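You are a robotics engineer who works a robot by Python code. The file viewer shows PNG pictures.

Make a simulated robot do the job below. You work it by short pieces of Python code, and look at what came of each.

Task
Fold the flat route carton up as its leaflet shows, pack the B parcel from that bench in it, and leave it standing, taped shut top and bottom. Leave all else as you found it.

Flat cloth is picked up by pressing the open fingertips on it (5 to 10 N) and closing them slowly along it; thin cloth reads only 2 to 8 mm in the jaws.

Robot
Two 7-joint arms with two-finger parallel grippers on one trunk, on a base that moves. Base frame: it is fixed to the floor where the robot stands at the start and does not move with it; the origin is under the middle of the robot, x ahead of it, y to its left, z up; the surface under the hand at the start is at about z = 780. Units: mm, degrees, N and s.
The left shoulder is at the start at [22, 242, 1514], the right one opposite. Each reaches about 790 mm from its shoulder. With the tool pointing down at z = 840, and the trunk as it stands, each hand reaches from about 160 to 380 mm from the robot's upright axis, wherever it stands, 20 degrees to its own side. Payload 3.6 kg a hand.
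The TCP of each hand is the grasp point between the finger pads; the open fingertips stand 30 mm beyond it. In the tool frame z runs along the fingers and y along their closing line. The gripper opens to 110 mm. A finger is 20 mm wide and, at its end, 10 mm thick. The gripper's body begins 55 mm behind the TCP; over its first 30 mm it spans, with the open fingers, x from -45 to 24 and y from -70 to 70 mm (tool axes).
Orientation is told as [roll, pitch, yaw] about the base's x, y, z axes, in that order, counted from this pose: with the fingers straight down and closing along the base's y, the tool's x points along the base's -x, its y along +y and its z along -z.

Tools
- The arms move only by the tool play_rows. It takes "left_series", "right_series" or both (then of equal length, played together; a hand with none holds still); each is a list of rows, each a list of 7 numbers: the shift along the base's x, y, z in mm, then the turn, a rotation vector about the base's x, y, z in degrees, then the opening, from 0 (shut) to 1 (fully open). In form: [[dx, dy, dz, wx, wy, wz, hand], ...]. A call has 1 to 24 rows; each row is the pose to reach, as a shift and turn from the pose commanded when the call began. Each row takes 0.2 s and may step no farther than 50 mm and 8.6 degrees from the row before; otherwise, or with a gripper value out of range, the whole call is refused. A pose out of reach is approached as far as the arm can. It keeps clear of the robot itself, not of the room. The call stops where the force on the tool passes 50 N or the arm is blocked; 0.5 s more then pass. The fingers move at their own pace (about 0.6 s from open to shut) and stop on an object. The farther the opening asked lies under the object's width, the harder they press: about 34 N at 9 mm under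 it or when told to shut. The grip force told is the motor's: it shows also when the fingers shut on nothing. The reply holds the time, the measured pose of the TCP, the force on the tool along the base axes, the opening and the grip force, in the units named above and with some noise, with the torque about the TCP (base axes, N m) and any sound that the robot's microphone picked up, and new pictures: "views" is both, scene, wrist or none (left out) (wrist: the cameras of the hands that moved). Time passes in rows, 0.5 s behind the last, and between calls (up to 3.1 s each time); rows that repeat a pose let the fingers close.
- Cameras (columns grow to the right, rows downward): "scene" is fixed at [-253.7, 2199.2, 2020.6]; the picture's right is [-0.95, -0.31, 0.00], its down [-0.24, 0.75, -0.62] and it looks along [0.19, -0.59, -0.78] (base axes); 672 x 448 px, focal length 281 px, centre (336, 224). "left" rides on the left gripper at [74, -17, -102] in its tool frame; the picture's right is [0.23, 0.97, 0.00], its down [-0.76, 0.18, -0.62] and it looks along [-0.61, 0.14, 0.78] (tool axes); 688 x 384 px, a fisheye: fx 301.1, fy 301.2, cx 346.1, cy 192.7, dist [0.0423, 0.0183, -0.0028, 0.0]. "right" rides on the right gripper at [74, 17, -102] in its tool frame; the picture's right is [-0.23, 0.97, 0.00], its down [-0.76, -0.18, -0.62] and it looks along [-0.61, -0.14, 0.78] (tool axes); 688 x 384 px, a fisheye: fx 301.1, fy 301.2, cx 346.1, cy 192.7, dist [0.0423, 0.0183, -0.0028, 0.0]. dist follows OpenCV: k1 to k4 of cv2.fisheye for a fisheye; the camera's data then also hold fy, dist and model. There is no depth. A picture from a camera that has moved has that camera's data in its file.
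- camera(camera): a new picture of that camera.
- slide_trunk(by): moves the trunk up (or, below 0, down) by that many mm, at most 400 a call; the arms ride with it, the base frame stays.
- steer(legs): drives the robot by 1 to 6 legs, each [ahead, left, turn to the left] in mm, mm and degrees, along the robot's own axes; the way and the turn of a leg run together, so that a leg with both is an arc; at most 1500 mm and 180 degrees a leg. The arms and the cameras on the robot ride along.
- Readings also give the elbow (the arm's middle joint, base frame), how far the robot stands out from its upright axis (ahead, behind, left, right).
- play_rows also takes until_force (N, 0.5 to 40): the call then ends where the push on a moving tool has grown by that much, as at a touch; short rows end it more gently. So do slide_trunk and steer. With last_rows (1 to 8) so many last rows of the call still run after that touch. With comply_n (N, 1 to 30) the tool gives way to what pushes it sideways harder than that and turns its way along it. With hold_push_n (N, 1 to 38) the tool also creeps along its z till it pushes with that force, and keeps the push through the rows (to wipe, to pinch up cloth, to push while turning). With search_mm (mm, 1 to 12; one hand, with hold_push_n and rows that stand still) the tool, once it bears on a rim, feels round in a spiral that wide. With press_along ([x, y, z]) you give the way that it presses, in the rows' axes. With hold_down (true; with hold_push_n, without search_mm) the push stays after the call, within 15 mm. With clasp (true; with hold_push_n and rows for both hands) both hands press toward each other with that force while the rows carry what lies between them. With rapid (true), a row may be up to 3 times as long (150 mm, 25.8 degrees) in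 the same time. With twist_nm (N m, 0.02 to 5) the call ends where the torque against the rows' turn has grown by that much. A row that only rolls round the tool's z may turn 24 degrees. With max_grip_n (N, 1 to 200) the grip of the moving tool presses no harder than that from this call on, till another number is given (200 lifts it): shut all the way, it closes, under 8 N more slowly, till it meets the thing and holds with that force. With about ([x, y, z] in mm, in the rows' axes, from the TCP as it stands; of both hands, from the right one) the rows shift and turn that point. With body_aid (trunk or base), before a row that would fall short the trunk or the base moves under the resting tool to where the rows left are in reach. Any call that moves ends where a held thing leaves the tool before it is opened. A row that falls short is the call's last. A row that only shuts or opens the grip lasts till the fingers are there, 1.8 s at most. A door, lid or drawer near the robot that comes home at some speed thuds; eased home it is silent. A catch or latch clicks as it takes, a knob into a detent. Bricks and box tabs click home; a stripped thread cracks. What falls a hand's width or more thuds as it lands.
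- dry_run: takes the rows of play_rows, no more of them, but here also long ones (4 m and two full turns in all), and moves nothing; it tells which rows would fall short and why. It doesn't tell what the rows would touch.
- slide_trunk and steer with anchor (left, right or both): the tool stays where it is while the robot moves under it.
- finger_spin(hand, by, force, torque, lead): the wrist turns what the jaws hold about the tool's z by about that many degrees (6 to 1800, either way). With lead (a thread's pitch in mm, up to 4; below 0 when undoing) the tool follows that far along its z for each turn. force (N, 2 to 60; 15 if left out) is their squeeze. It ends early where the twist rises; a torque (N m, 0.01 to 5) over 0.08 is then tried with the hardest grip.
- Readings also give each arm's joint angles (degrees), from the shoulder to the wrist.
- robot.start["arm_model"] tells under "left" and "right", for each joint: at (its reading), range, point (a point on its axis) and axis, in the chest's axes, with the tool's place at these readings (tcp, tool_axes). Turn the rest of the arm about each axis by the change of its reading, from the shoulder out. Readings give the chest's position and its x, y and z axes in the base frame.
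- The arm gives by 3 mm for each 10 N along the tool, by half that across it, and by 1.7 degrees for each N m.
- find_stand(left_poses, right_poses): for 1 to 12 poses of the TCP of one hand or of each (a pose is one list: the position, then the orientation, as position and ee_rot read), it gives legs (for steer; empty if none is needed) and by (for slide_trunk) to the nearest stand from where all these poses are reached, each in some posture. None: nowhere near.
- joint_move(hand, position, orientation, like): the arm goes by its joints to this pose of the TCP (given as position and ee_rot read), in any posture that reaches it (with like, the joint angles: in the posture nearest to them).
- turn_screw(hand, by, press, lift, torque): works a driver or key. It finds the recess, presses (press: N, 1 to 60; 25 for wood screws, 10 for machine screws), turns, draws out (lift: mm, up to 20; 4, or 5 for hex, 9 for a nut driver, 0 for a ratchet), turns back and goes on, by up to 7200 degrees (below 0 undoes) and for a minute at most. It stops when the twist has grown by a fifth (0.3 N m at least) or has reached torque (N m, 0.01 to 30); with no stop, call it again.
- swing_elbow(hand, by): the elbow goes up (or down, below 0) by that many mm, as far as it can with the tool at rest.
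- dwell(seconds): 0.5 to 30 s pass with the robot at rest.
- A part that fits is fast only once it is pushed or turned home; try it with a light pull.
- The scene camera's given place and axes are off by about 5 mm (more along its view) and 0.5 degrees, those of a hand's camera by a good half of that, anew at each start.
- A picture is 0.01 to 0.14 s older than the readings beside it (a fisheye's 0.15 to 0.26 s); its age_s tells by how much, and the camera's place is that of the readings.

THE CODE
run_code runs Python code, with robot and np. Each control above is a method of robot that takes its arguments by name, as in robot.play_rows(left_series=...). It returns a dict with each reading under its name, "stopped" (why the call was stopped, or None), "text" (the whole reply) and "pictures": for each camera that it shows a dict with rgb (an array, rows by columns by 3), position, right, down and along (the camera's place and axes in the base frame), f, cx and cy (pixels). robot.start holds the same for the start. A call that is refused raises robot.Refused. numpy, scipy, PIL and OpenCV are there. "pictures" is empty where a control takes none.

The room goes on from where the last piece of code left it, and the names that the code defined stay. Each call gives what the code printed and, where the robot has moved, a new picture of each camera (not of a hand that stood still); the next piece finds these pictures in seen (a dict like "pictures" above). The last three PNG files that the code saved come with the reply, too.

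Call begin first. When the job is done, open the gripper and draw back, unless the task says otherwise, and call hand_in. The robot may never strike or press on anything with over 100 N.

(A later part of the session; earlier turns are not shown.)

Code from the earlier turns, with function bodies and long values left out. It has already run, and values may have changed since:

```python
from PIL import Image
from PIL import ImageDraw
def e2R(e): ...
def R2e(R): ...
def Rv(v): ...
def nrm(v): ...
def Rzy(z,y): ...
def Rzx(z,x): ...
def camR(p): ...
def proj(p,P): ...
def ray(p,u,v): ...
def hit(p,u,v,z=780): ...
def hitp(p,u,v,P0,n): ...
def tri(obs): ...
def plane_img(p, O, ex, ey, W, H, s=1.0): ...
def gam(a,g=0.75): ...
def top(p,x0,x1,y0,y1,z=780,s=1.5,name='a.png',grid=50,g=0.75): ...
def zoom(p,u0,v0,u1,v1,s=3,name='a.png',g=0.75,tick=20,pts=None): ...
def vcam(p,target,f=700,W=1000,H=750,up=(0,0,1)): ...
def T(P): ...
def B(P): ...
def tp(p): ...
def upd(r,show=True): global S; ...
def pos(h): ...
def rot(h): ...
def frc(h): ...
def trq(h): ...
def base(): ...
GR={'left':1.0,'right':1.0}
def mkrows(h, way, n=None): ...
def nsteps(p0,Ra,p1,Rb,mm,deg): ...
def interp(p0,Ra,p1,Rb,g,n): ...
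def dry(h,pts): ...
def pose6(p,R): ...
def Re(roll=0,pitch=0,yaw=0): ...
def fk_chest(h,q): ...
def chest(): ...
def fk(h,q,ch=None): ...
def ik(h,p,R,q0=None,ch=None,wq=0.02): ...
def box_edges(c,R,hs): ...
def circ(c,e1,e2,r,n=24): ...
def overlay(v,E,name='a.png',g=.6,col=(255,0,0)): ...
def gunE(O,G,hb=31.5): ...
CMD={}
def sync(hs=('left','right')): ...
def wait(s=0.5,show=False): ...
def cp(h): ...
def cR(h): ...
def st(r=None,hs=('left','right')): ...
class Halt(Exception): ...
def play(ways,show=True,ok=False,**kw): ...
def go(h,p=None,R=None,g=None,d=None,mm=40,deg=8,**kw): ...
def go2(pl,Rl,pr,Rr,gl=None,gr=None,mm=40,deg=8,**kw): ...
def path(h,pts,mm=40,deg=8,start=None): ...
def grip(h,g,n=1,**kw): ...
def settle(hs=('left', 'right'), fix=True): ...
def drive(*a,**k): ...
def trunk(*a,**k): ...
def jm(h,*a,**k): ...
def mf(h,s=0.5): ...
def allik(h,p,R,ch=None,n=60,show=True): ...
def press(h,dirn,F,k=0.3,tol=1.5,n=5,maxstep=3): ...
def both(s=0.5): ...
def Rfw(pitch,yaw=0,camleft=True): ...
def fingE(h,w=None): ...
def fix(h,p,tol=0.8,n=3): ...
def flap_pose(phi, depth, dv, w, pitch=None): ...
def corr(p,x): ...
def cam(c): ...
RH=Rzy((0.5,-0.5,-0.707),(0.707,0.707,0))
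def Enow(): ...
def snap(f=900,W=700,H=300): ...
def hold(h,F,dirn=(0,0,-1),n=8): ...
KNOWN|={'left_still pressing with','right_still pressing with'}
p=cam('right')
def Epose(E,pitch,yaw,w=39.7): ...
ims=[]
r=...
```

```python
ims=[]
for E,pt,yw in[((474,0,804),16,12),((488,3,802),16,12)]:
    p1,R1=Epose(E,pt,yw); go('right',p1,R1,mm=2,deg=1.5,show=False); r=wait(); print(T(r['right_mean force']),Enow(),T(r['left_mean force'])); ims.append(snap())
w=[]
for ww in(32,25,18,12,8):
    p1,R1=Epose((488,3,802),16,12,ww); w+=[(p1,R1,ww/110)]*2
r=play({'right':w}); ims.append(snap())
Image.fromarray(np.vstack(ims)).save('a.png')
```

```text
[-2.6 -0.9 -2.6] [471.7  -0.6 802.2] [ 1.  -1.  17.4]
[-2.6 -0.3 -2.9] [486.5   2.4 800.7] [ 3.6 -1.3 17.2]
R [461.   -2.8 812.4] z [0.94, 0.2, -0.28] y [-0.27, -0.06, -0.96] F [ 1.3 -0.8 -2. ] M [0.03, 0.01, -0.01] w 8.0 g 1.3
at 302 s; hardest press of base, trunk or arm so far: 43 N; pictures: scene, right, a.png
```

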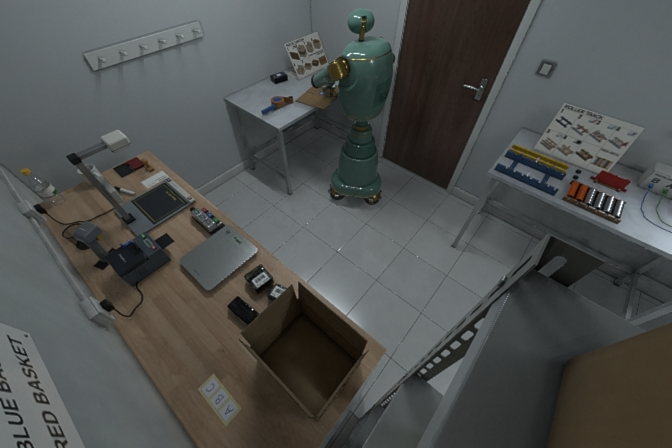

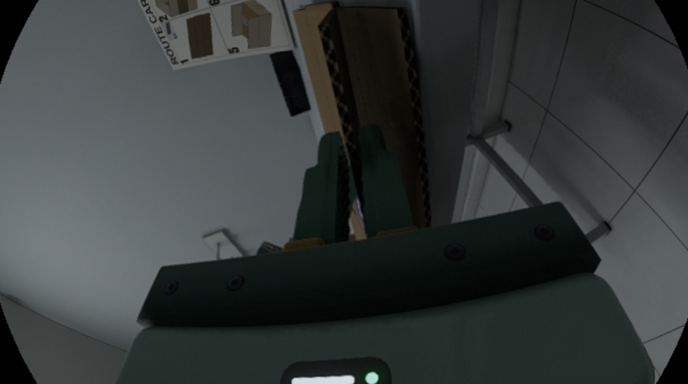

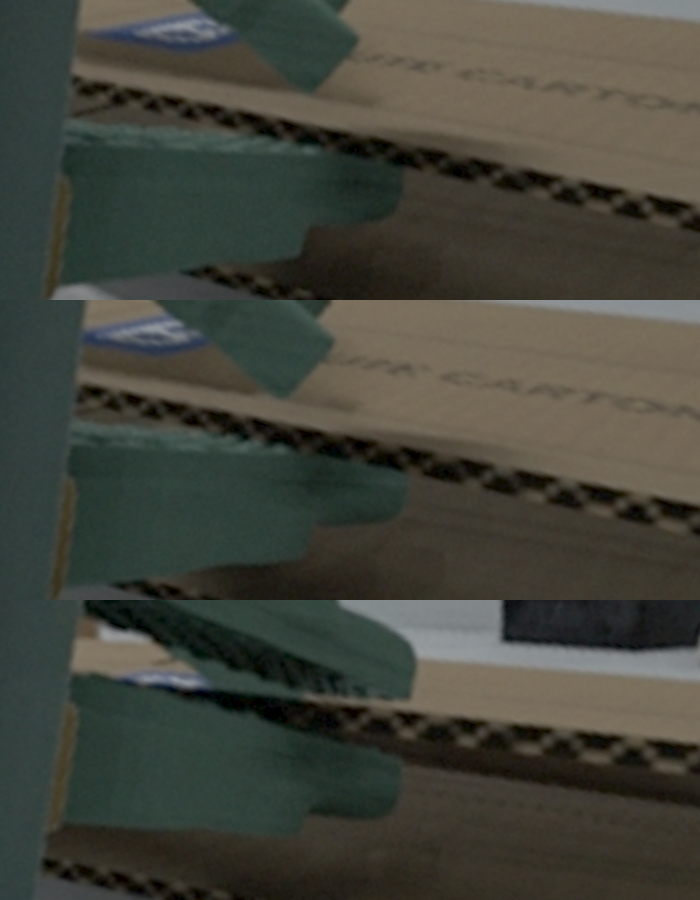

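```python
r=go('right',d=cR('right')[:,2]*8+[0,0,1],mm=2)
r=go('right',d=cR('right')[:,1]*2.5,g=0); r=grip('right',0,n=3); print(mf('right'))
sync(('left',))
r=go('left',d=(0,0,20),mm=5); print(mf('right'))
r=go('left',(500,260,930),RH,g=1)
r=go('left',(450,230,990),Re(0,0,0),g=1)
p=cam('left'); top(p,380,760,-120,420,z=792,s=2.4)
st()
```

```text
R [466.6   0.  812.5] z [0.94, 0.2, -0.28] y [-0.27, -0.06, -0.96] F [-3.8  0.1 -3. ] M [0.04, -0.02, -0.07] w 8.3 g 2.2
R [467.   -0.1 810.5] z [0.94, 0.2, -0.28] y [-0.28, -0.05, -0.96] F [-2.2 -3.1 -0.1] M [0.36, 0.04, -0.07] w 2.7 g 34.4
R [466.9  -0.2 810.5] z [0.94, 0.2, -0.28] y [-0.28, -0.05, -0.96] F [-2.1 -2.7 -0.2] M [0.39, 0.07, -0.02] w 2.7 g 34.1
[-2.4 -1.8 -0.1]
L [542.4 104.2 833.1] z [0.52, -0.51, -0.69] y [0.71, 0.7, 0.02] F [0.  0.  0.2] M [-0.01, 0.01, -0.01] w 65.3 g 0.1
  off left [-1.5  0.2 -6.8] mm 0.9 deg
[-0.4  0.5  2. ]
L [496.  264.1 922.8] z [0.49, -0.5, -0.72] y [0.71, 0.7, -0.0] F [ 0.3  0.4 -0.3] M [-0.04, 0.03, -0.02] w 110.0 g 0.1
  off left [-4.   4.1 -7.2] mm 1.0 deg
L [448.2 232.5 983.3] z [-0.02, -0.01, -1.0] y [0.01, 1.0, -0.01] F [-0.  -0.4 -0.5] M [0.02, 0.02, -0.01] w 110.0 g 0.0
  off left [-1.8  2.5 -6.7] mm 1.3 deg
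L [448.2 232.5 983.3] z [-0.02, -0.01, -1.0] y [0.01, 1.0, -0.01] F [-0.  -0.4 -0.5] M [0.02, 0.02, -0.01] w 110.0 g 0.0
R [468.   -0.6 811. ] z [0.94, 0.2, -0.27] y [-0.27, -0.05, -0.96] F [-0.4  0.3  2. ] M [0.26, -0.32, 0.04] w 3.0 g 33.9
at 311 s; hardest press of base, trunk or arm so far: 43 N; pictures: scene, right, left, a.png
```

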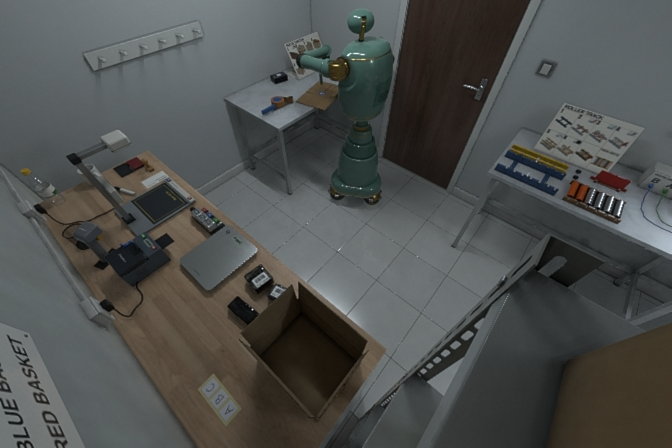

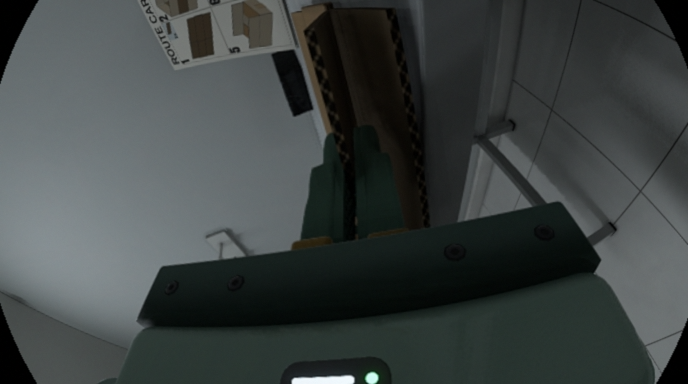

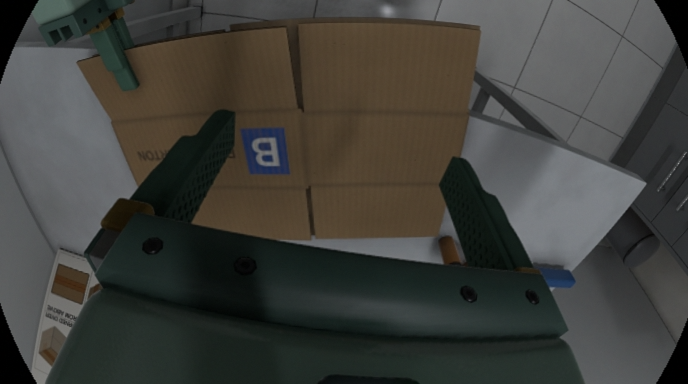

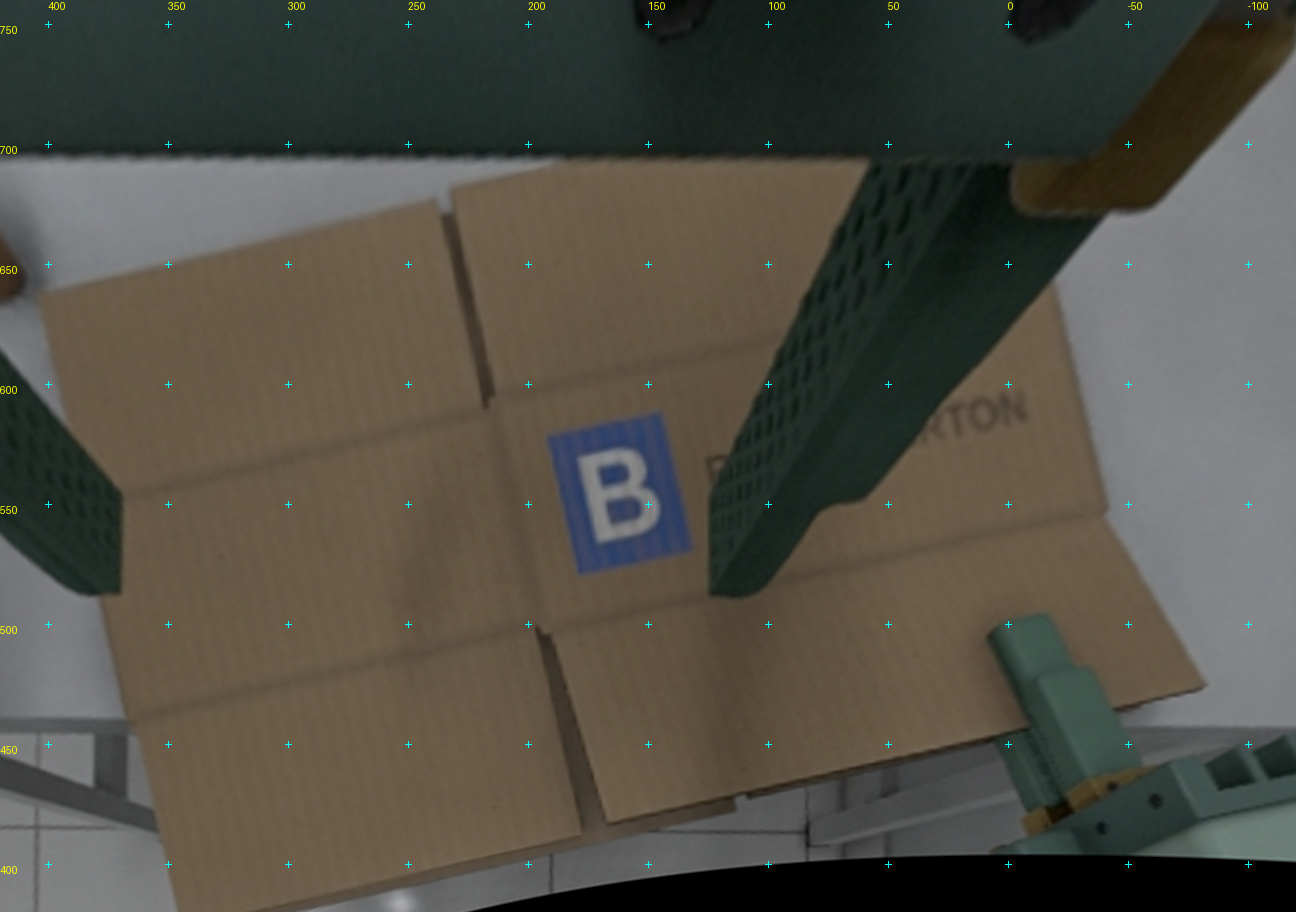

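```python
wait();sync()
r=go('right',(428,8,819),Rfw(22,0,False),mm=6,deg=2); print(mf('right'))
p=cam('left'); top(p,380,740,-120,420,z=792,s=2.4)
LP=[((420,160,782),Rfw(0,-30,True)),((360,195,782),Rfw(0,-30,True)),((420,325,782),Rfw(0,-10,True))]
RPs=[((428,8,819),Rfw(22,0,False)),((423,72,940),Rfw(10,0,False))]
r=robot.find_stand(left_poses=[pose6(*t) for t in LP],right_poses=[pose6(*t) for t in RPs]); print(r['text'])
```

```text
R [428.    8.1 817.6] z [0.93, 0.0, -0.36] y [-0.36, -0.0, -0.93] F [1.  0.1 3.8] M [0.31, -0.54, -0.02] w 2.8 g 33.9
[0.6 0.4 3.1]
legs: [[-75.0, -75.0, 0.0]]
by: -100.0
at 313 s; hardest press of base, trunk or arm so far: 43 N; pictures: scene, right, a.png
```

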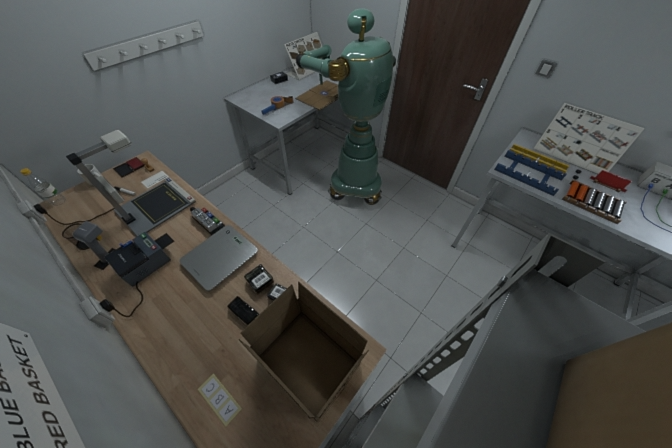

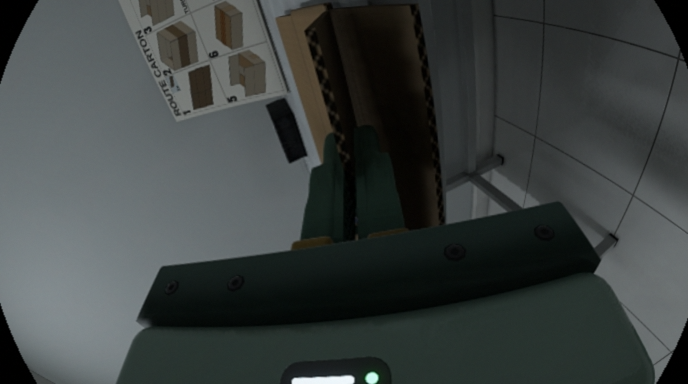

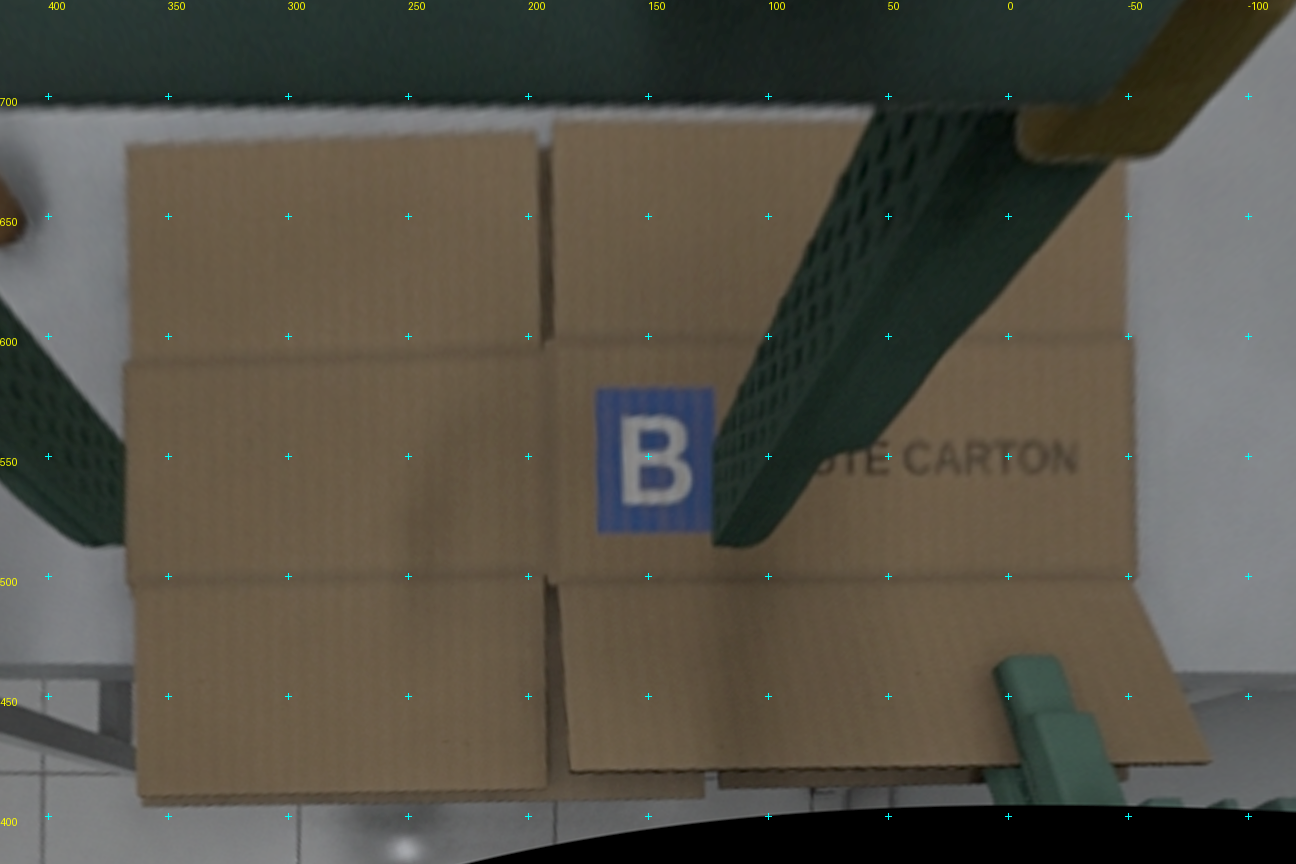

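```python
r=go('left',(440,400,1050),Re(0,-20,-20),g=16/110)
r=drive(-60,280,0,anchor='right')
r=trunk(-110,anchor='right')
dry('left',[((400,330,900),Rfw(35,-30,True)),((350,200,783),Rfw(0,-30,True)),((420,160,783),Rfw(0,-30,True))])
```

```text
L [ 438.6  397.5 1050.2] z [0.32, -0.11, -0.94] y [0.34, 0.94, 0.0] F [-0.1 -0.  -1.3] M [0.0, -0.01, -0.01] w 16.1 g 0.0
L [ 346.4  390.6 1049.1] z [0.32, -0.11, -0.94] y [0.34, 0.94, 0.0] F [-0.   0.5 -1.1] M [0.02, -0.01, 0.02] w 16.1 g 0.1
R [431.7   9.  818.6] z [0.93, 0.0, -0.36] y [-0.36, -0.0, -0.93] F [-0.1  1.4  1.8] M [0.31, -0.48, 0.03] w 2.8 g 34.5
base [-57.  283.1] head -0.3 chest [ -18.   279.6 1235.3] travel [-349.0, 414.0]
left q [95.7, 40.1, -90.7, 131.1, 101.0, -100.5, 103.7] elbow [ 262.9  699.7 1234. ]
right q [31.0, 50.8, -74.7, 100.6, -25.7, -59.6, 33.7] elbow [ 101.6 -183.2 1036.7]
L [347.  390.4 939.8] z [0.32, -0.11, -0.94] y [0.34, 0.94, 0.0] F [-1.  -0.1 -0.6] M [0.01, -0.02, -0.01] w 16.1 g 0.0
R [432.8   9.1 819.3] z [0.93, 0.0, -0.36] y [-0.36, 0.0, -0.93] F [ 0.2 -0.2  1.3] M [0.13, -0.32, -0.06] w 2.9 g 34.0
base [-56.9 283.1] head -0.3 chest [  20.1  280.1 1125. ] travel [-239.0, 524.0]
left q [110.8, 39.7, -99.6, 138.3, 100.0, -94.5, 110.1] elbow [ 296.1  701.2 1157.1]
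right q [36.4, 63.6, -68.8, 127.2, -9.3, -71.4, 24.6] elbow [ 111.2 -230.6  979.1]
every row is in reach
at 321 s; hardest press of base, trunk or arm so far: 43 N; pictures: scene, left
```

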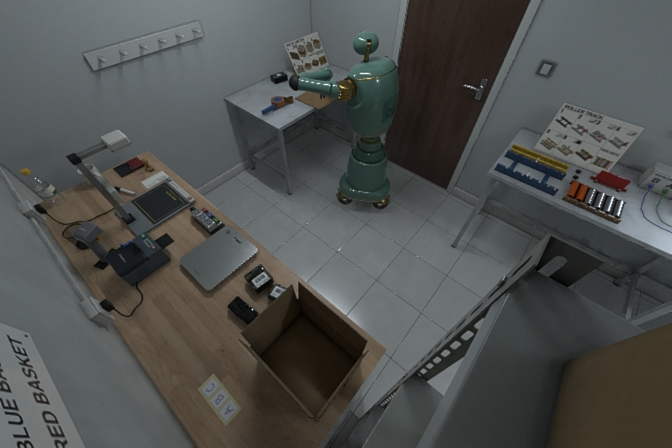

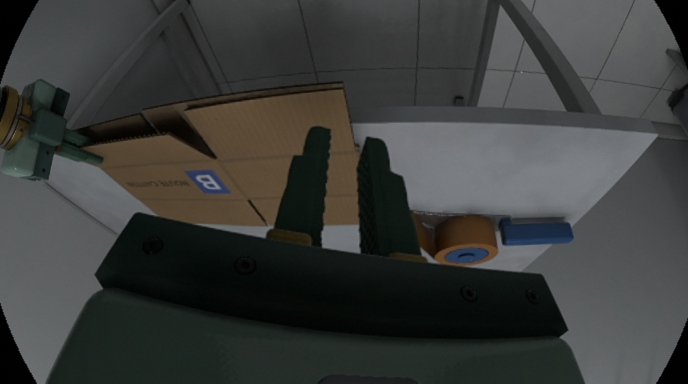

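```python
RLg=Rfw(0,-30,True)
r=play({'left':path('left',[((360,310,870),Rfw(35,-30,True)),((350,215,800),Rfw(5,-30,True)),((365,185,783),RLg)],mm=30)})
fix('left',(365,185,783)); base()
p=cam('left')
E=fingE('left')+[(np.array([412,124,783.5]),np.array([412,365,783.5])),(np.array([412,124,780.5]),np.array([412,365,780.5]))]
overlay(vcam(p,(412,170,788),f=1000,W=1300,H=700),E)
```

```text
L [364.  182.9 783.4] z [0.87, -0.5, -0.0] y [0.0, -0.0, 1.0] F [ 0.2 -0.2  0.3] M [0.01, 0.01, 0.01] w 16.1 g 0.0
left at [365.5 185.8 782.7]
base [-56.9 283.1] head -0.3 chest [  20.2  280.1 1124.5] travel [-239.0, 524.0]
left q [72.6, -1.3, -132.5, 95.5, -4.0, -110.1, 67.5] elbow [303.2 494.2 950.1]
right q [36.3, 63.6, -68.8, 127.2, -9.5, -71.4, 24.8] elbow [ 112.4 -230.1  974.2]
at 328 s; hardest press of base, trunk or arm so far: 43 N; pictures: scene, left, a.png
```

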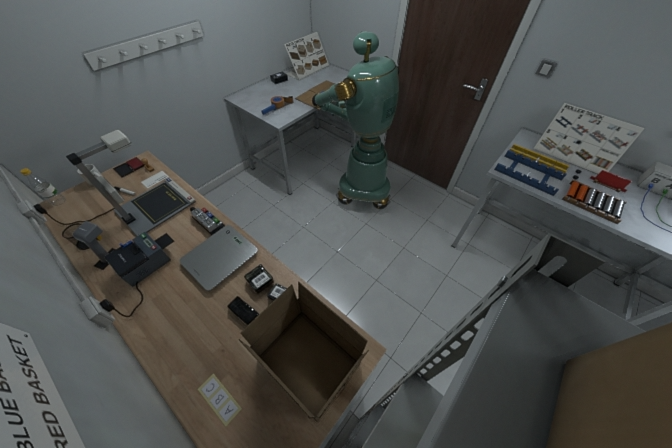

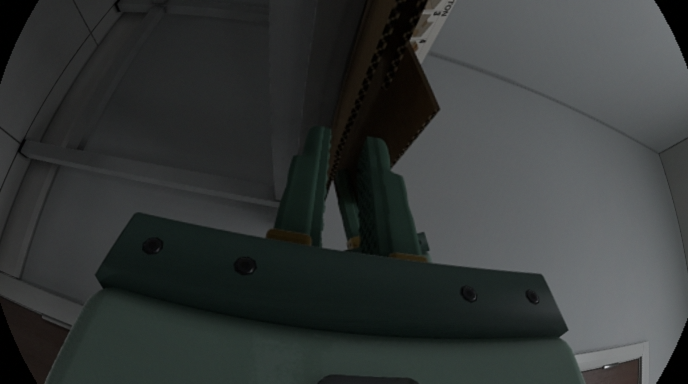

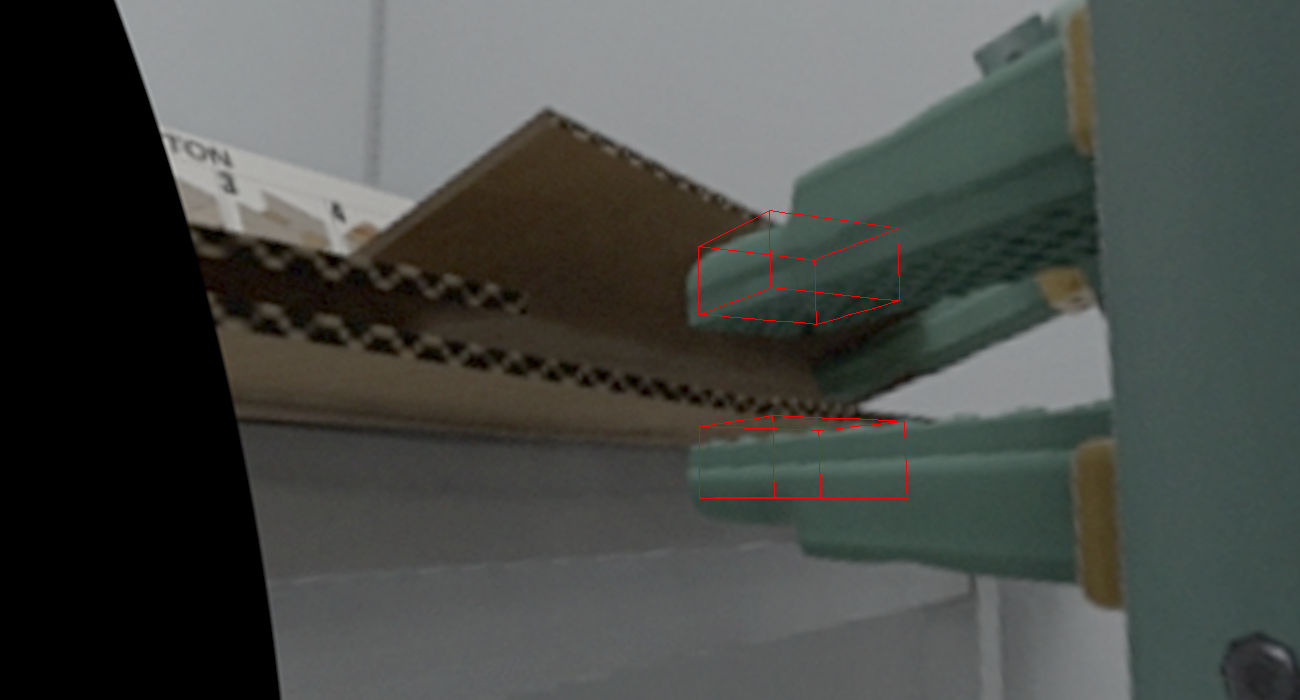

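```python
r=go('left',d=(0,5,2),mm=5,show=False)
r=go('left',d=(58,-33.5,0),mm=5,until_force=3); print(mf('left'))
p=cam('left'); overlay(vcam(p,pos('left'),f=900,W=1200,H=600),[])
```

```text
L [424.6 156.9 783.5] z [0.87, -0.5, -0.0] y [0.0, -0.0, 1.0] F [-0.4 -0.5 -0.2] M [0.02, -0.03, 0.0] w 16.1 g 0.0
[ 0.3  0.1 -0.4]
at 333 s; hardest press of base, trunk or arm so far: 43 N; pictures: scene, left, a.png
```

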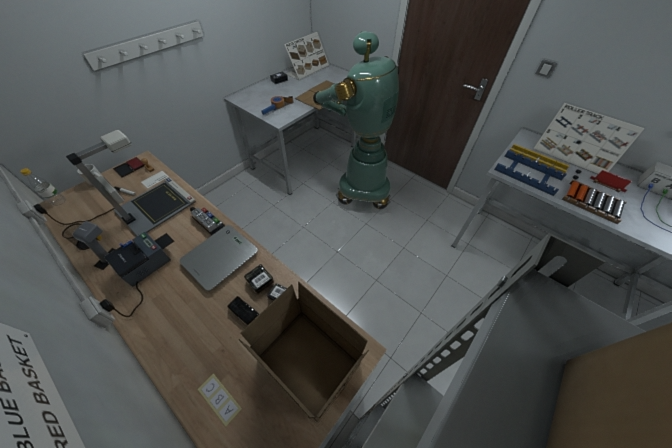

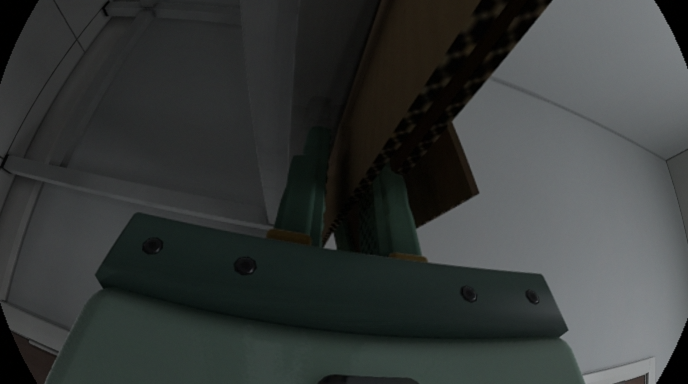

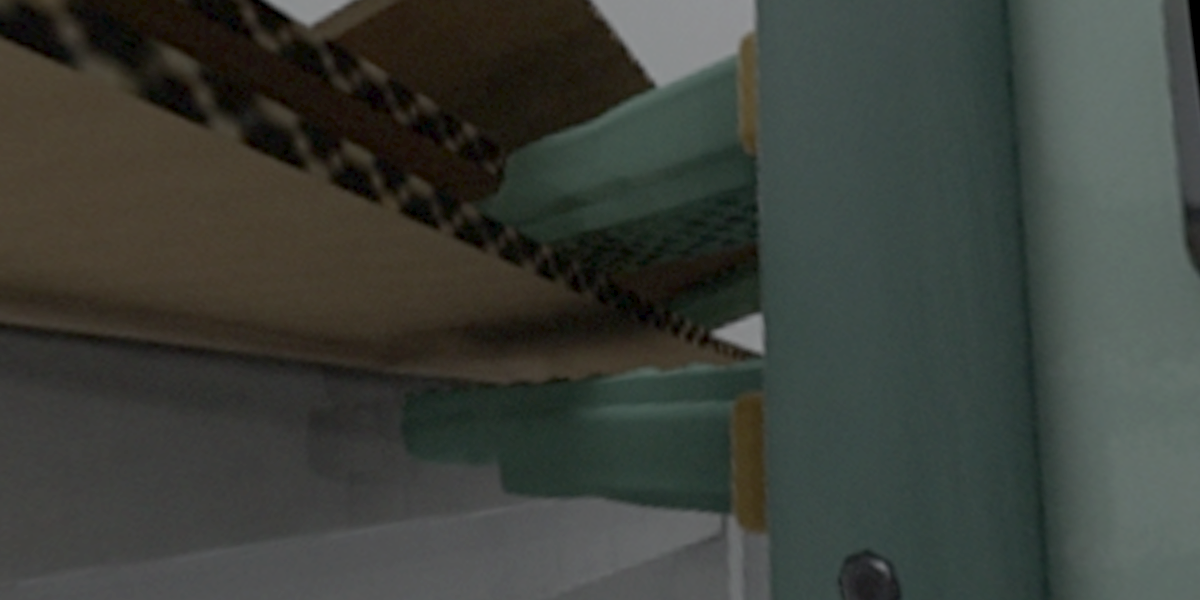

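```python
r=grip('left',0,n=2); both(); sync()
Wd=176.; th0=2.2
Ht0=pos('right')-72*np.array([-np.cos(np.radians(21.2)),0,np.sin(np.radians(21.2))]); print(Ht0)
def rpose(th,phi):
    t,t0,f=np.radians([th,th0,phi])
    return Ht0+[0,Wd*(np.cos(t0)-np.cos(t)),Wd*(np.sin(t)-np.sin(t0))]+72*np.array([-np.cos(f),0,np.sin(f)]),Rfw(phi,0,False)
def both(s=0.5):
    r=wait(s); a,b=T(r['left_mean force']),T(r['right_mean force'])
    print('L',pos('left'),a,np.round(trq('left'),2).tolist(),' R',pos('right'),b,np.round(trq('right'),2).tolist()); return a,b
for th,phi in[(6,18),(12,14),(20,10),(28,8)]:
    p1,R1=rpose(th,phi); r=go2(None,None,p1,R1,mm=4,deg=2,show=False); print(th,end=' '); a,b=both()
    if np.linalg.norm(b)>15: break
base()
```

```text
L [426.1 157.2 782.9] z [0.87, -0.5, -0.0] y [-0.0, -0.01, 1.0] F [-0.2  0.2 -0.1] M [0.15, 0.03, 0.12] w 2.7 g 34.4
L [426.1 157.2 783. ] [0.  0.  0.2]  R [431.4  10.6 818.7] [-0.  -0.3  2.3]
[498.6  10.6 792.7]
6 L [426.3 156.9 783.4] [-0.2 -0.5  1.5] [-0.04, -0.16, 0.34]  R [429.8  10.8 826.9] [-0.2  1.  -0.6] [-0.1, -0.14, -0.42]
12 L [426.1 157.2 783.2] [-0.   1.3  0.9] [-0.03, -0.11, 0.66]  R [428.8  12.5 838.7] [ 0.1 -0.9 -0.7] [-0.16, -0.01, -0.75]
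20 L [425.8 157.5 783.4] [-1.1  1.7  0.2] [-0.11, -0.01, -0.02]  R [427.5  18.6 858.7] [ 0.6 -1.6 -1.3] [-0.08, 0.01, -0.09]
28 L [424.9 158.1 783.7] [0.8 2.6 0.4] [-0.1, -0.06, -0.02]  R [427.5  29.2 878.7] [-0.6 -2.7 -0.8] [-0.06, 0.07, 0.02]
base [-56.9 283.1] head -0.3 chest [  20.3  280.1 1124.8] travel [-239.0, 524.0]
left q [74.4, -4.3, -129.1, 83.8, -7.6, -96.1, 65.1] elbow [301.6 478.9 961.3]
right q [33.9, 61.7, -65.6, 133.0, -17.9, -79.3, 26.7] elbow [ 111.2 -224.2  965.1]
at 341 s; hardest press of base, trunk or arm so far: 43 N; pictures: scene, right, left
```

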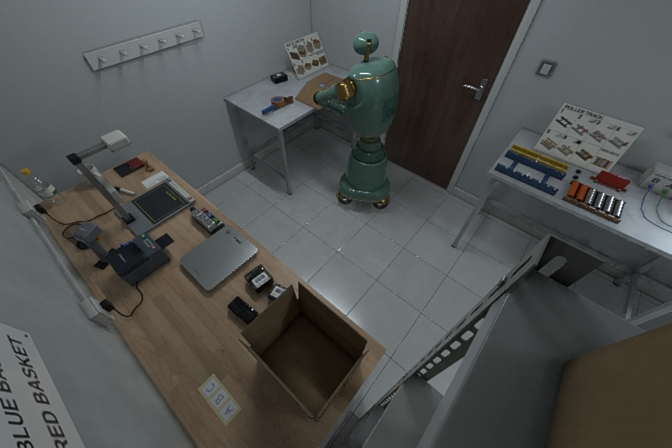

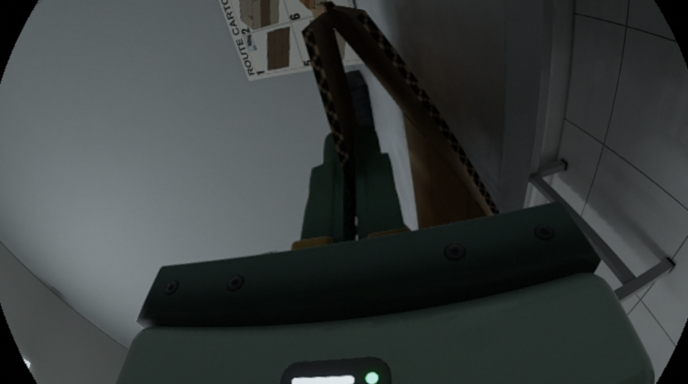

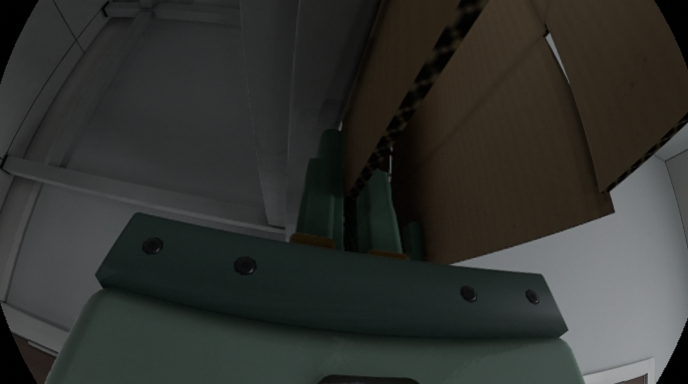

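```python
c0={h:CMD[h] for h in CMD}
r=drive(-110,290,0,anchor='both')
for th,phi in[(34,7),(42,6),(50,5)]:
    p1,R1=rpose(th,phi); r=go2(*c0['left'],p1,R1,mm=5,deg=2,show=False); print(th,end=' '); a,b=both()
    if np.linalg.norm(b)>15: break
base()
r=go2(None,None,None,None,gl=14/110); both()
```

```text
L [423.  157.7 783.6] z [0.87, -0.49, -0.0] y [0.0, -0.0, 1.0] F [0.5 3.  0.6] M [-0.07, 0.01, 0.1] w 2.7 g 33.9
R [426.7  28.8 879.4] z [0.99, 0.0, -0.15] y [-0.15, -0.0, -0.99] F [ 0.6 -1.6 -1.2] M [-0.06, -0.05, -0.12] w 2.9 g 34.3
base [-109.5  289.5] head 0.2 chest [ -33.9  287.5 1125.2] travel [-238.0, 525.0]
left q [76.7, -7.1, -129.4, 73.4, -9.5, -85.7, 66.5] elbow [253.4 469.5 974. ]
right q [40.9, 59.5, -65.1, 124.6, -15.0, -71.4, 24.3] elbow [  85.3 -209.4  968.8]
34 L [425.1 156.3 780.9] [-1.3  2.5  0.6] [-0.06, -0.05, 0.1]  R [427.8  39.  893.7] [ 1.1 -2.6 -0.5] [-0.11, 0.02, -0.18]
42 L [425.5 156.7 780.9] [-0.4  3.5  0.9] [-0.02, -0.03, -0.01]  R [426.8  53.6 911.4] [ 0.3 -3.9  1. ] [-0.02, -0.06, -0.16]
50 L [426.8 157.3 782.1] [0.2 3.9 0.7] [-0.08, 0.01, 0.05]  R [428.1  71.6 925.2] [-0.1 -3.7  1.5] [-0.05, -0.06, 0.02]
base [-109.4  289.4] head 0.2 chest [ -33.6  288.6 1123.6] travel [-238.0, 525.0]
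left q [73.7, -4.7, -124.2, 72.8, -15.2, -81.8, 61.9] elbow [247.8 481.3 957.2]
right q [43.2, 52.7, -62.6, 129.5, -10.6, -80.3, 18.2] elbow [ 106.  -183.9  946. ]
L [426.3 156.3 781.7] z [0.87, -0.49, -0.0] y [-0.0, -0.01, 1.0] F [-1.  -0.5  1.3] M [-0.01, -0.02, -0.02] w 14.1 g 0.1
R [427.6  72.7 924.5] z [1.0, -0.0, -0.09] y [-0.09, -0.01, -1.0] F [-0.1  0.2 -3.4] M [-0.19, 0.17, 0.01] w 2.9 g 34.1
L [426.3 156.2 781.5] [ 0.2 -0.5  1.3] [-0.02, -0.04, -0.01]  R [427.6  72.5 924.5] [ 0.3  0.5 -2.4] [-0.18, 0.23, 0.06]
at 350 s; hardest press of base, trunk or arm so far: 43 N; pictures: scene, right, left
```

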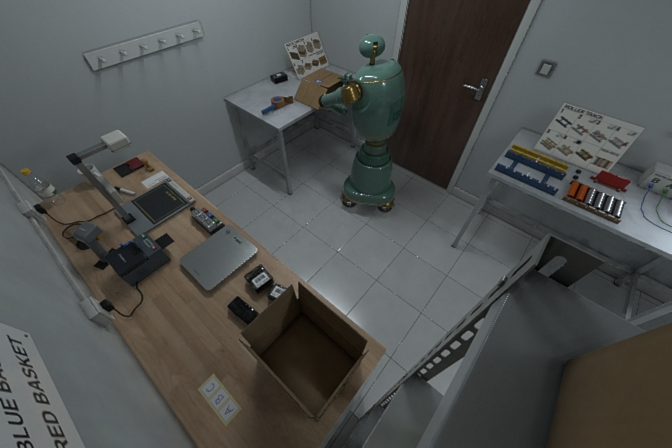

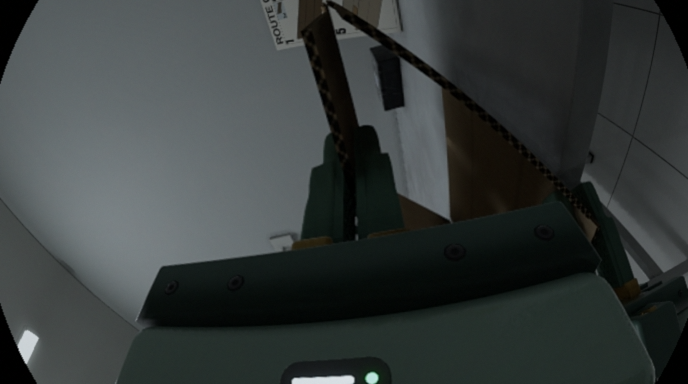

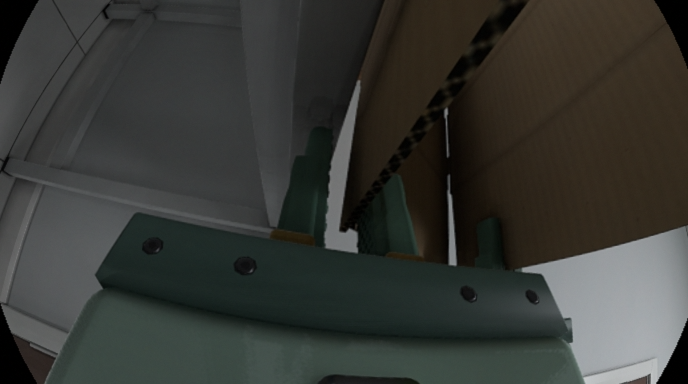

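```python
for th in[44,38,32,26]:
    p1,R1=rpose(th,5); r=go('right',p1,R1,mm=5,deg=2,show=False); print(th,end=' '); a,b=both(1)
    if a[2]<0.25: break
```

```text
44 L [426.2 156.4 781.2] [-0.  -0.2  0.2] [0.02, 0.03, 0.0]  R [424.   59.9 914.3] [-0.1 -0.1 -1.2] [-0.18, 0.18, -0.01]
at 353 s; hardest press of base, trunk or arm so far: 43 N; pictures: scene, right
```

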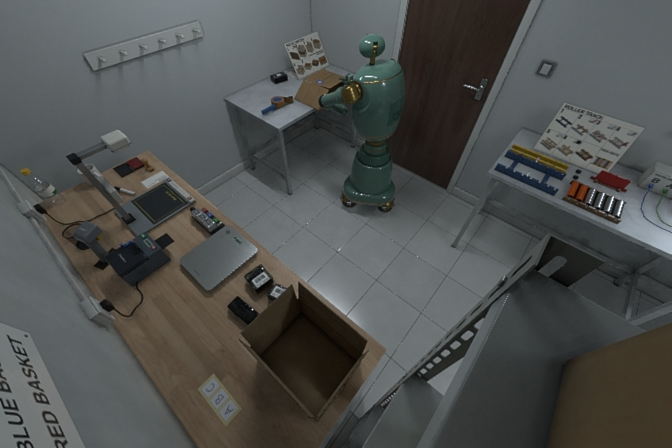

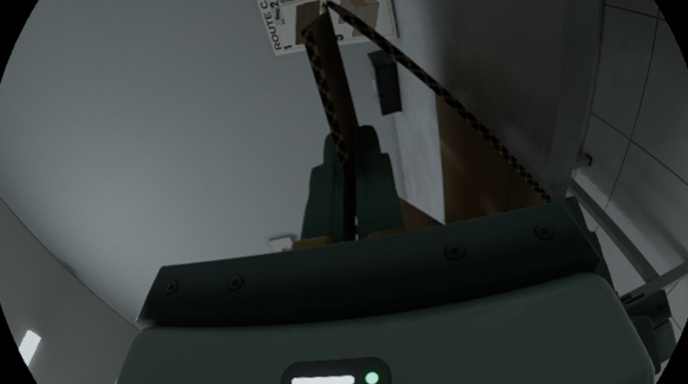

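```python
p1,R1=rpose(42,5); r=go('right',p1,R1,mm=5,deg=2,show=False)
r=go('left',d=(-58,33.5,0),mm=8)
RLg2=Rfw(0,-10,True)
r=go('left',(330,300,784),RLg2,mm=20,deg=5,g=24/110); fix('left',(330,300,784))
p=cam('left')
def front(p,u,v0,v1,z0,z1,s=3,name='a.png',grid=20,g=.6):
    a=gam(plane_img(p,[u,v1,z1],[0,-1,0],[0,0,-1],v1-v0,z1-z0,s),g); im=Image.fromarray(a);d=ImageDraw.Draw(im)
    for z in np.arange(np.ceil(z0/grid)*grid,z1+1,grid):
        d.text((0,(z1-z)*s),str(int(z)),fill=(255,255,0))
        for v in np.arange(np.ceil(v0/grid)*grid,v1+1,grid):
            x,y=(v1-v)*s,(z1-z)*s; d.line([x-2,y,x+2,y],fill=(0,255,255));d.line([x,y-2,x,y+2],fill=(0,255,255))
    for v in np.arange(np.ceil(v0/grid)*grid,v1+1,grid): d.text(((v1-v)*s,0),str(int(v)),fill=(255,255,0))
    if name: im.save(name)
    return im
front(p,412,-40,420,740,960)
```

```text
L [368.9 189.9 782.2] z [0.87, -0.5, -0.0] y [-0.0, -0.01, 1.0] F [-0.2  0.2 -1.1] M [-0.04, 0.01, -0.02] w 13.9 g 0.0
L [329.7 298.3 783. ] z [0.99, -0.17, -0.01] y [0.01, -0.0, 1.0] F [-0.7 -0.3 -0.3] M [0.03, 0.0, -0.02] w 23.9 g 0.1
left at [331.6 300.1 783.6]
at 361 s; hardest press of base, trunk or arm so far: 43 N; pictures: scene, right, left, a.png
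```

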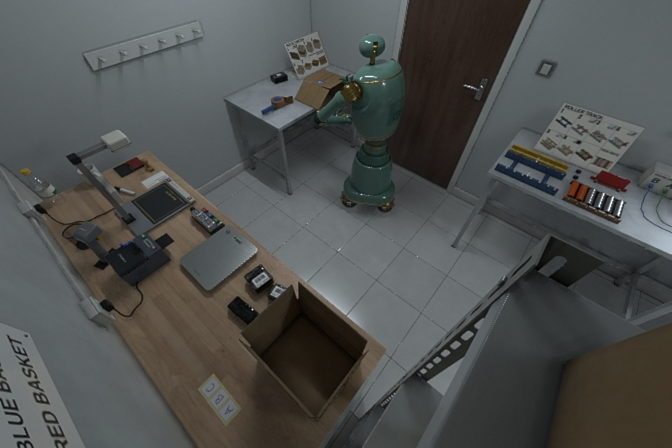

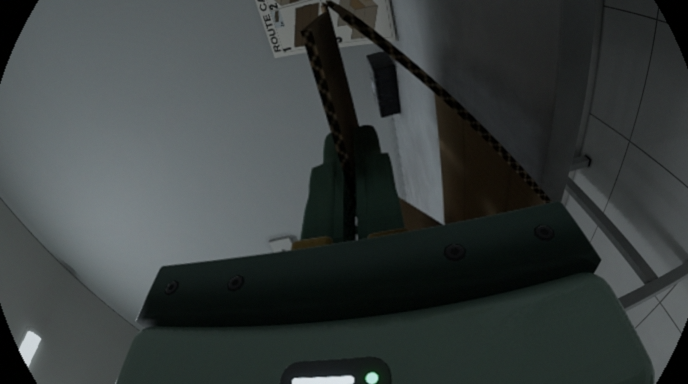

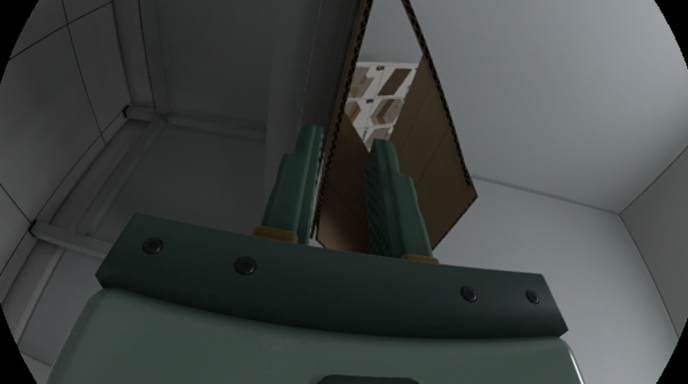

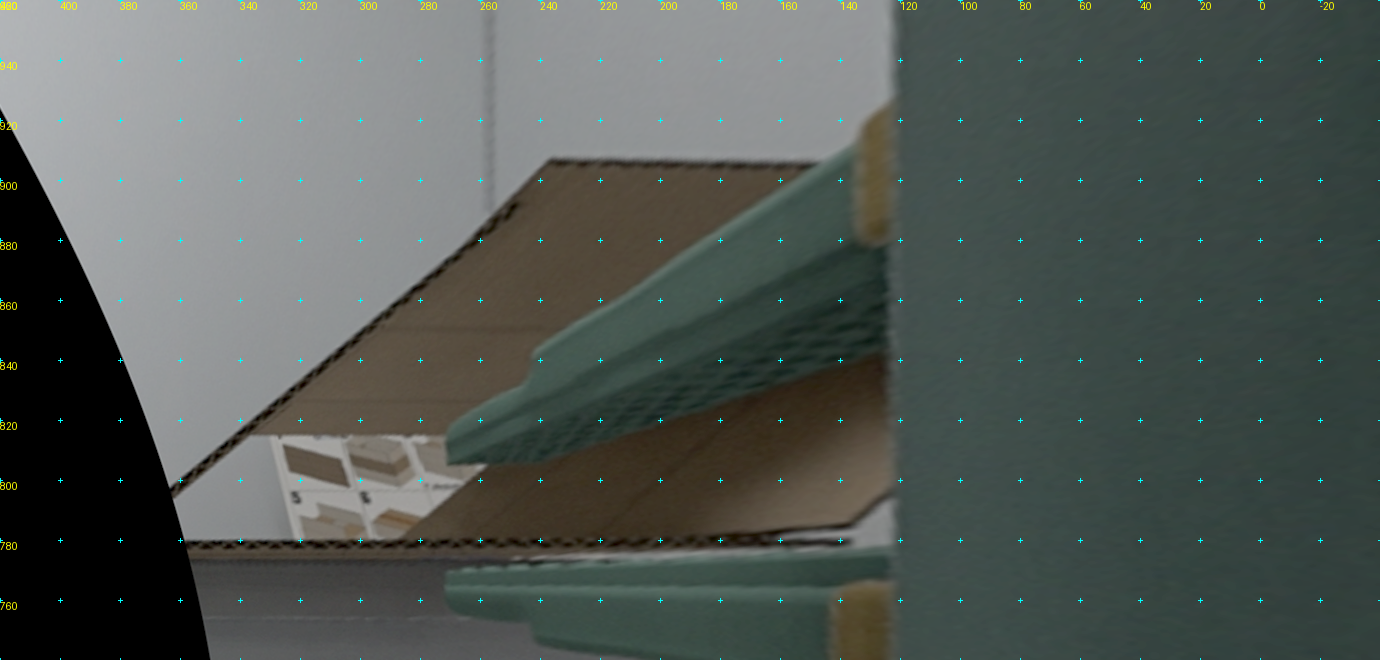

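```python
r=go('left',(375,325,781),mm=15,g=20/110); fix('left',(375,325,781))
r=go('left',d=(50,-8.8,0),mm=5,until_force=3); print(mf('left'))
r=grip('left',0,n=2); both()
```

```text
L [375.6 323.2 781.1] z [0.99, -0.17, -0.01] y [0.01, -0.0, 1.0] F [0.  0.  0.6] M [-0.04, 0.03, -0.01] w 20.0 g 0.0
left at [374.3 325.6 780.5]
L [424.5 316.3 780.5] z [0.99, -0.17, -0.01] y [0.01, -0.0, 1.0] F [ 0.4 -0.4 -0.1] M [-0.01, -0.02, -0.03] w 20.0 g 0.1
[-0.1  0.1 -0.1]
L [424.9 315.6 782.3] z [0.99, -0.17, 0.01] y [-0.01, -0.0, 1.0] F [-0.6 -0.9  4.5] M [-0.0, -0.17, 0.01] w 2.6 g 34.2
L [424.9 315.6 782.3] [-0.6 -1.7  3.8] [-0.08, -0.2, 0.05]  R [424.   55.6 910.4] [-0.1  1.8 -3.1] [-0.16, 0.23, -0.07]
at 369 s; hardest press of base, trunk or arm so far: 43 N; pictures: scene, left
```

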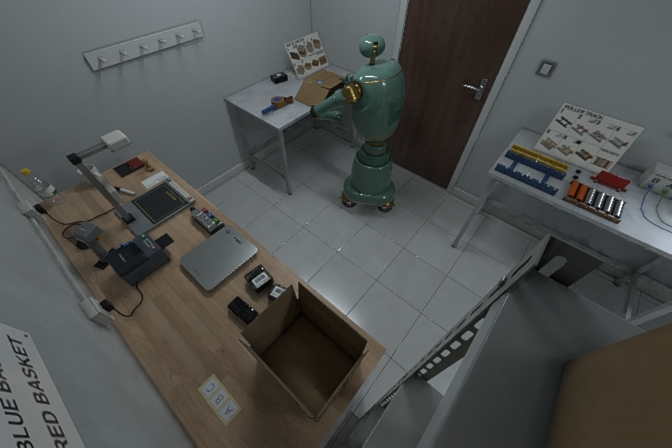

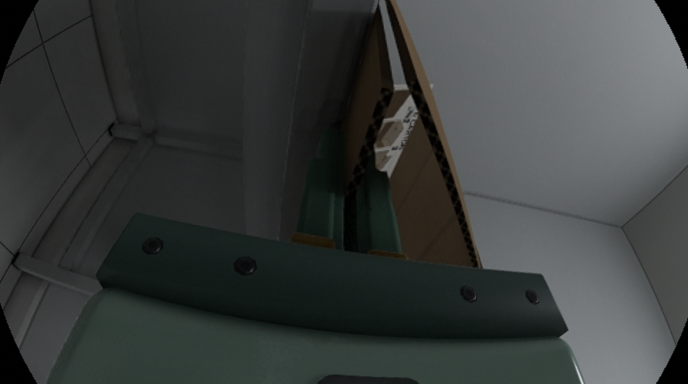

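```python
r=go2(cp('left')+[0,0,3.5],None,None,None,show=False); both()
sync()
# carton frame K: origin on hinge line of the lower long flap at the left grip; columns: x=along long wall (left), y=toward flap edge, z=inward normal
K0=(np.array([499.5,315.6,783.5]),np.c_[[0,1,0],[-1,0,0],[0,0,1.]])
Lrel=(K0[1].T@(pos('left')-K0[0]),K0[1].T@rot('left')); print(Lrel[0])
print(K0[1].T@(pos('right')-K0[0]))
TH1=41.
Hr=K0[1].T@(pos('right')-72*np.array([-np.cos(np.radians(5)),0,np.sin(np.radians(5))])-K0[0]); print(Hr, 176*np.sin(np.radians(41))+3)
def poses(Ko,KR,th,phi):
    t,t0,f=np.radians([th,TH1,phi])
    pr=Hr+[Wd*(np.cos(t0)-np.cos(t)),0,Wd*(np.sin(t)-np.sin(t0))]+72*np.array([0,np.cos(f),np.sin(f)])
    Rr=K0[1].T@Rfw(phi,0,False)
    return Ko+KR@Lrel[0],KR@Lrel[1],Ko+KR@pr,KR@Rr
def KR(alpha,yaw=0): return Rv([0,0,yaw])@Rv([0,alpha,0])@K0[1]
ch=(np.array([160,290,1450.]),np.eye(3))
for yaw in(0,-25):
  for th in(41,90,125):
    pl,Rl,pr,Rr=poses(np.array([510,330,972.]),KR(90,yaw),th,0)
    for q0 in([40,40,-50,100,80,-100,150],[70,50,-90,100,100,-90,165]):
        q,e=ik('right',pr,Rr,q0,ch); print(yaw,th,pr,q,round(e,1),fk('right',q,ch)[2][3])
  q,e=ik('left',pl,Rl,[50,40,-70,100,90,-90,0],ch); print('L',q,round(e,1))
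```

```text
L [425.4 317.1 785. ] [-0.3 -0.6  0.2] [-0.06, -0.05, -0.05]  R [424.5  55.5 910.6] [ 0.2  0.5 -1.6] [-0.15, 0.18, -0.01]
[ 1.5 74.1  1.5]
[-260.1   75.   127.1]
[-260.1    3.3  120.8] 118.46638910232929
0 41 [ 630.8   69.9 1047.3] [  45.8   30.9  -58.2   79.3   86.8 -106.4  -17.8] 0.0 [ 391.4  -90.5 1265.9]
0 41 [ 630.8   69.9 1047.3] [ 61.9  35.3 -85.4  79.3  95.3 -88.6 -18.1] 0.0 [ 420.  -108.4 1324.6]
0 90 [ 691.4  202.8 1047.3] [ 57.2   4.  -62.9  45.9  81.1 -99.6 -23. ] 0.1 [ 449.8   52.5 1291.7]
0 90 [ 691.4  202.8 1047.3] [ 65.3   6.4 -84.8  45.9  96.6 -89.1 -22.7] 0.1 [ 465.4   42.5 1322.1]
0 125 [ 659.5  303.7 1047.3] [ 57.6  -8.4 -66.5  40.1  78.7 -98.3 -15.2] 0.1 [ 443.2  120.5 1297. ]
0 125 [ 659.5  303.7 1047.3] [ 65.1  -6.7 -87.5  40.1  95.8 -89.1 -14.8] 0.1 [ 458.2  113.7 1322.6]
L [ 47.8  23.8 -78.8 100.1  83.1 -95.7  11.4] 0.0
-25 41 [ 509.6   43.2 1047.3] [  34.5   49.1  -60.8  109.9   85.8 -104.1   20.5] 0.0 [ 317.9 -170.7 1274.1]
-25 41 [ 509.6   43.2 1047.3] [ 62.4  52.7 -96.7 109.9  86.9 -82.7  21.9] 0.0 [ 366.1 -182.1 1349.1]
-25 90 [ 620.6  138.  1047.3] [  47.1   23.9  -62.1   79.8   85.8 -108.5   16.1] 0.0 [ 405.4  -54.6 1259.1]
-25 90 [ 620.6  138.  1047.3] [ 63.1  27.8 -88.2  79.8  94.6 -90.   16.1] 0.0 [ 438.2  -71.2 1320. ]
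-25 125 [ 634.4  243.  1047.3] [  52.     7.1  -66.2   64.6   82.6 -106.5   19. ] 0.0 [ 433.5   36.5 1267. ]
-25 125 [ 634.4  243.  1047.3] [ 64.1   9.8 -88.7  64.6  95.1 -91.4  19.3] 0.0 [ 461.    24.2 1314.7]
L [ 49.7  22.5 -79.4  96.6  89.  -97.1 -14.8] 0.0
at 370 s; hardest press of base, trunk or arm so far: 43 N; pictures: scene
```

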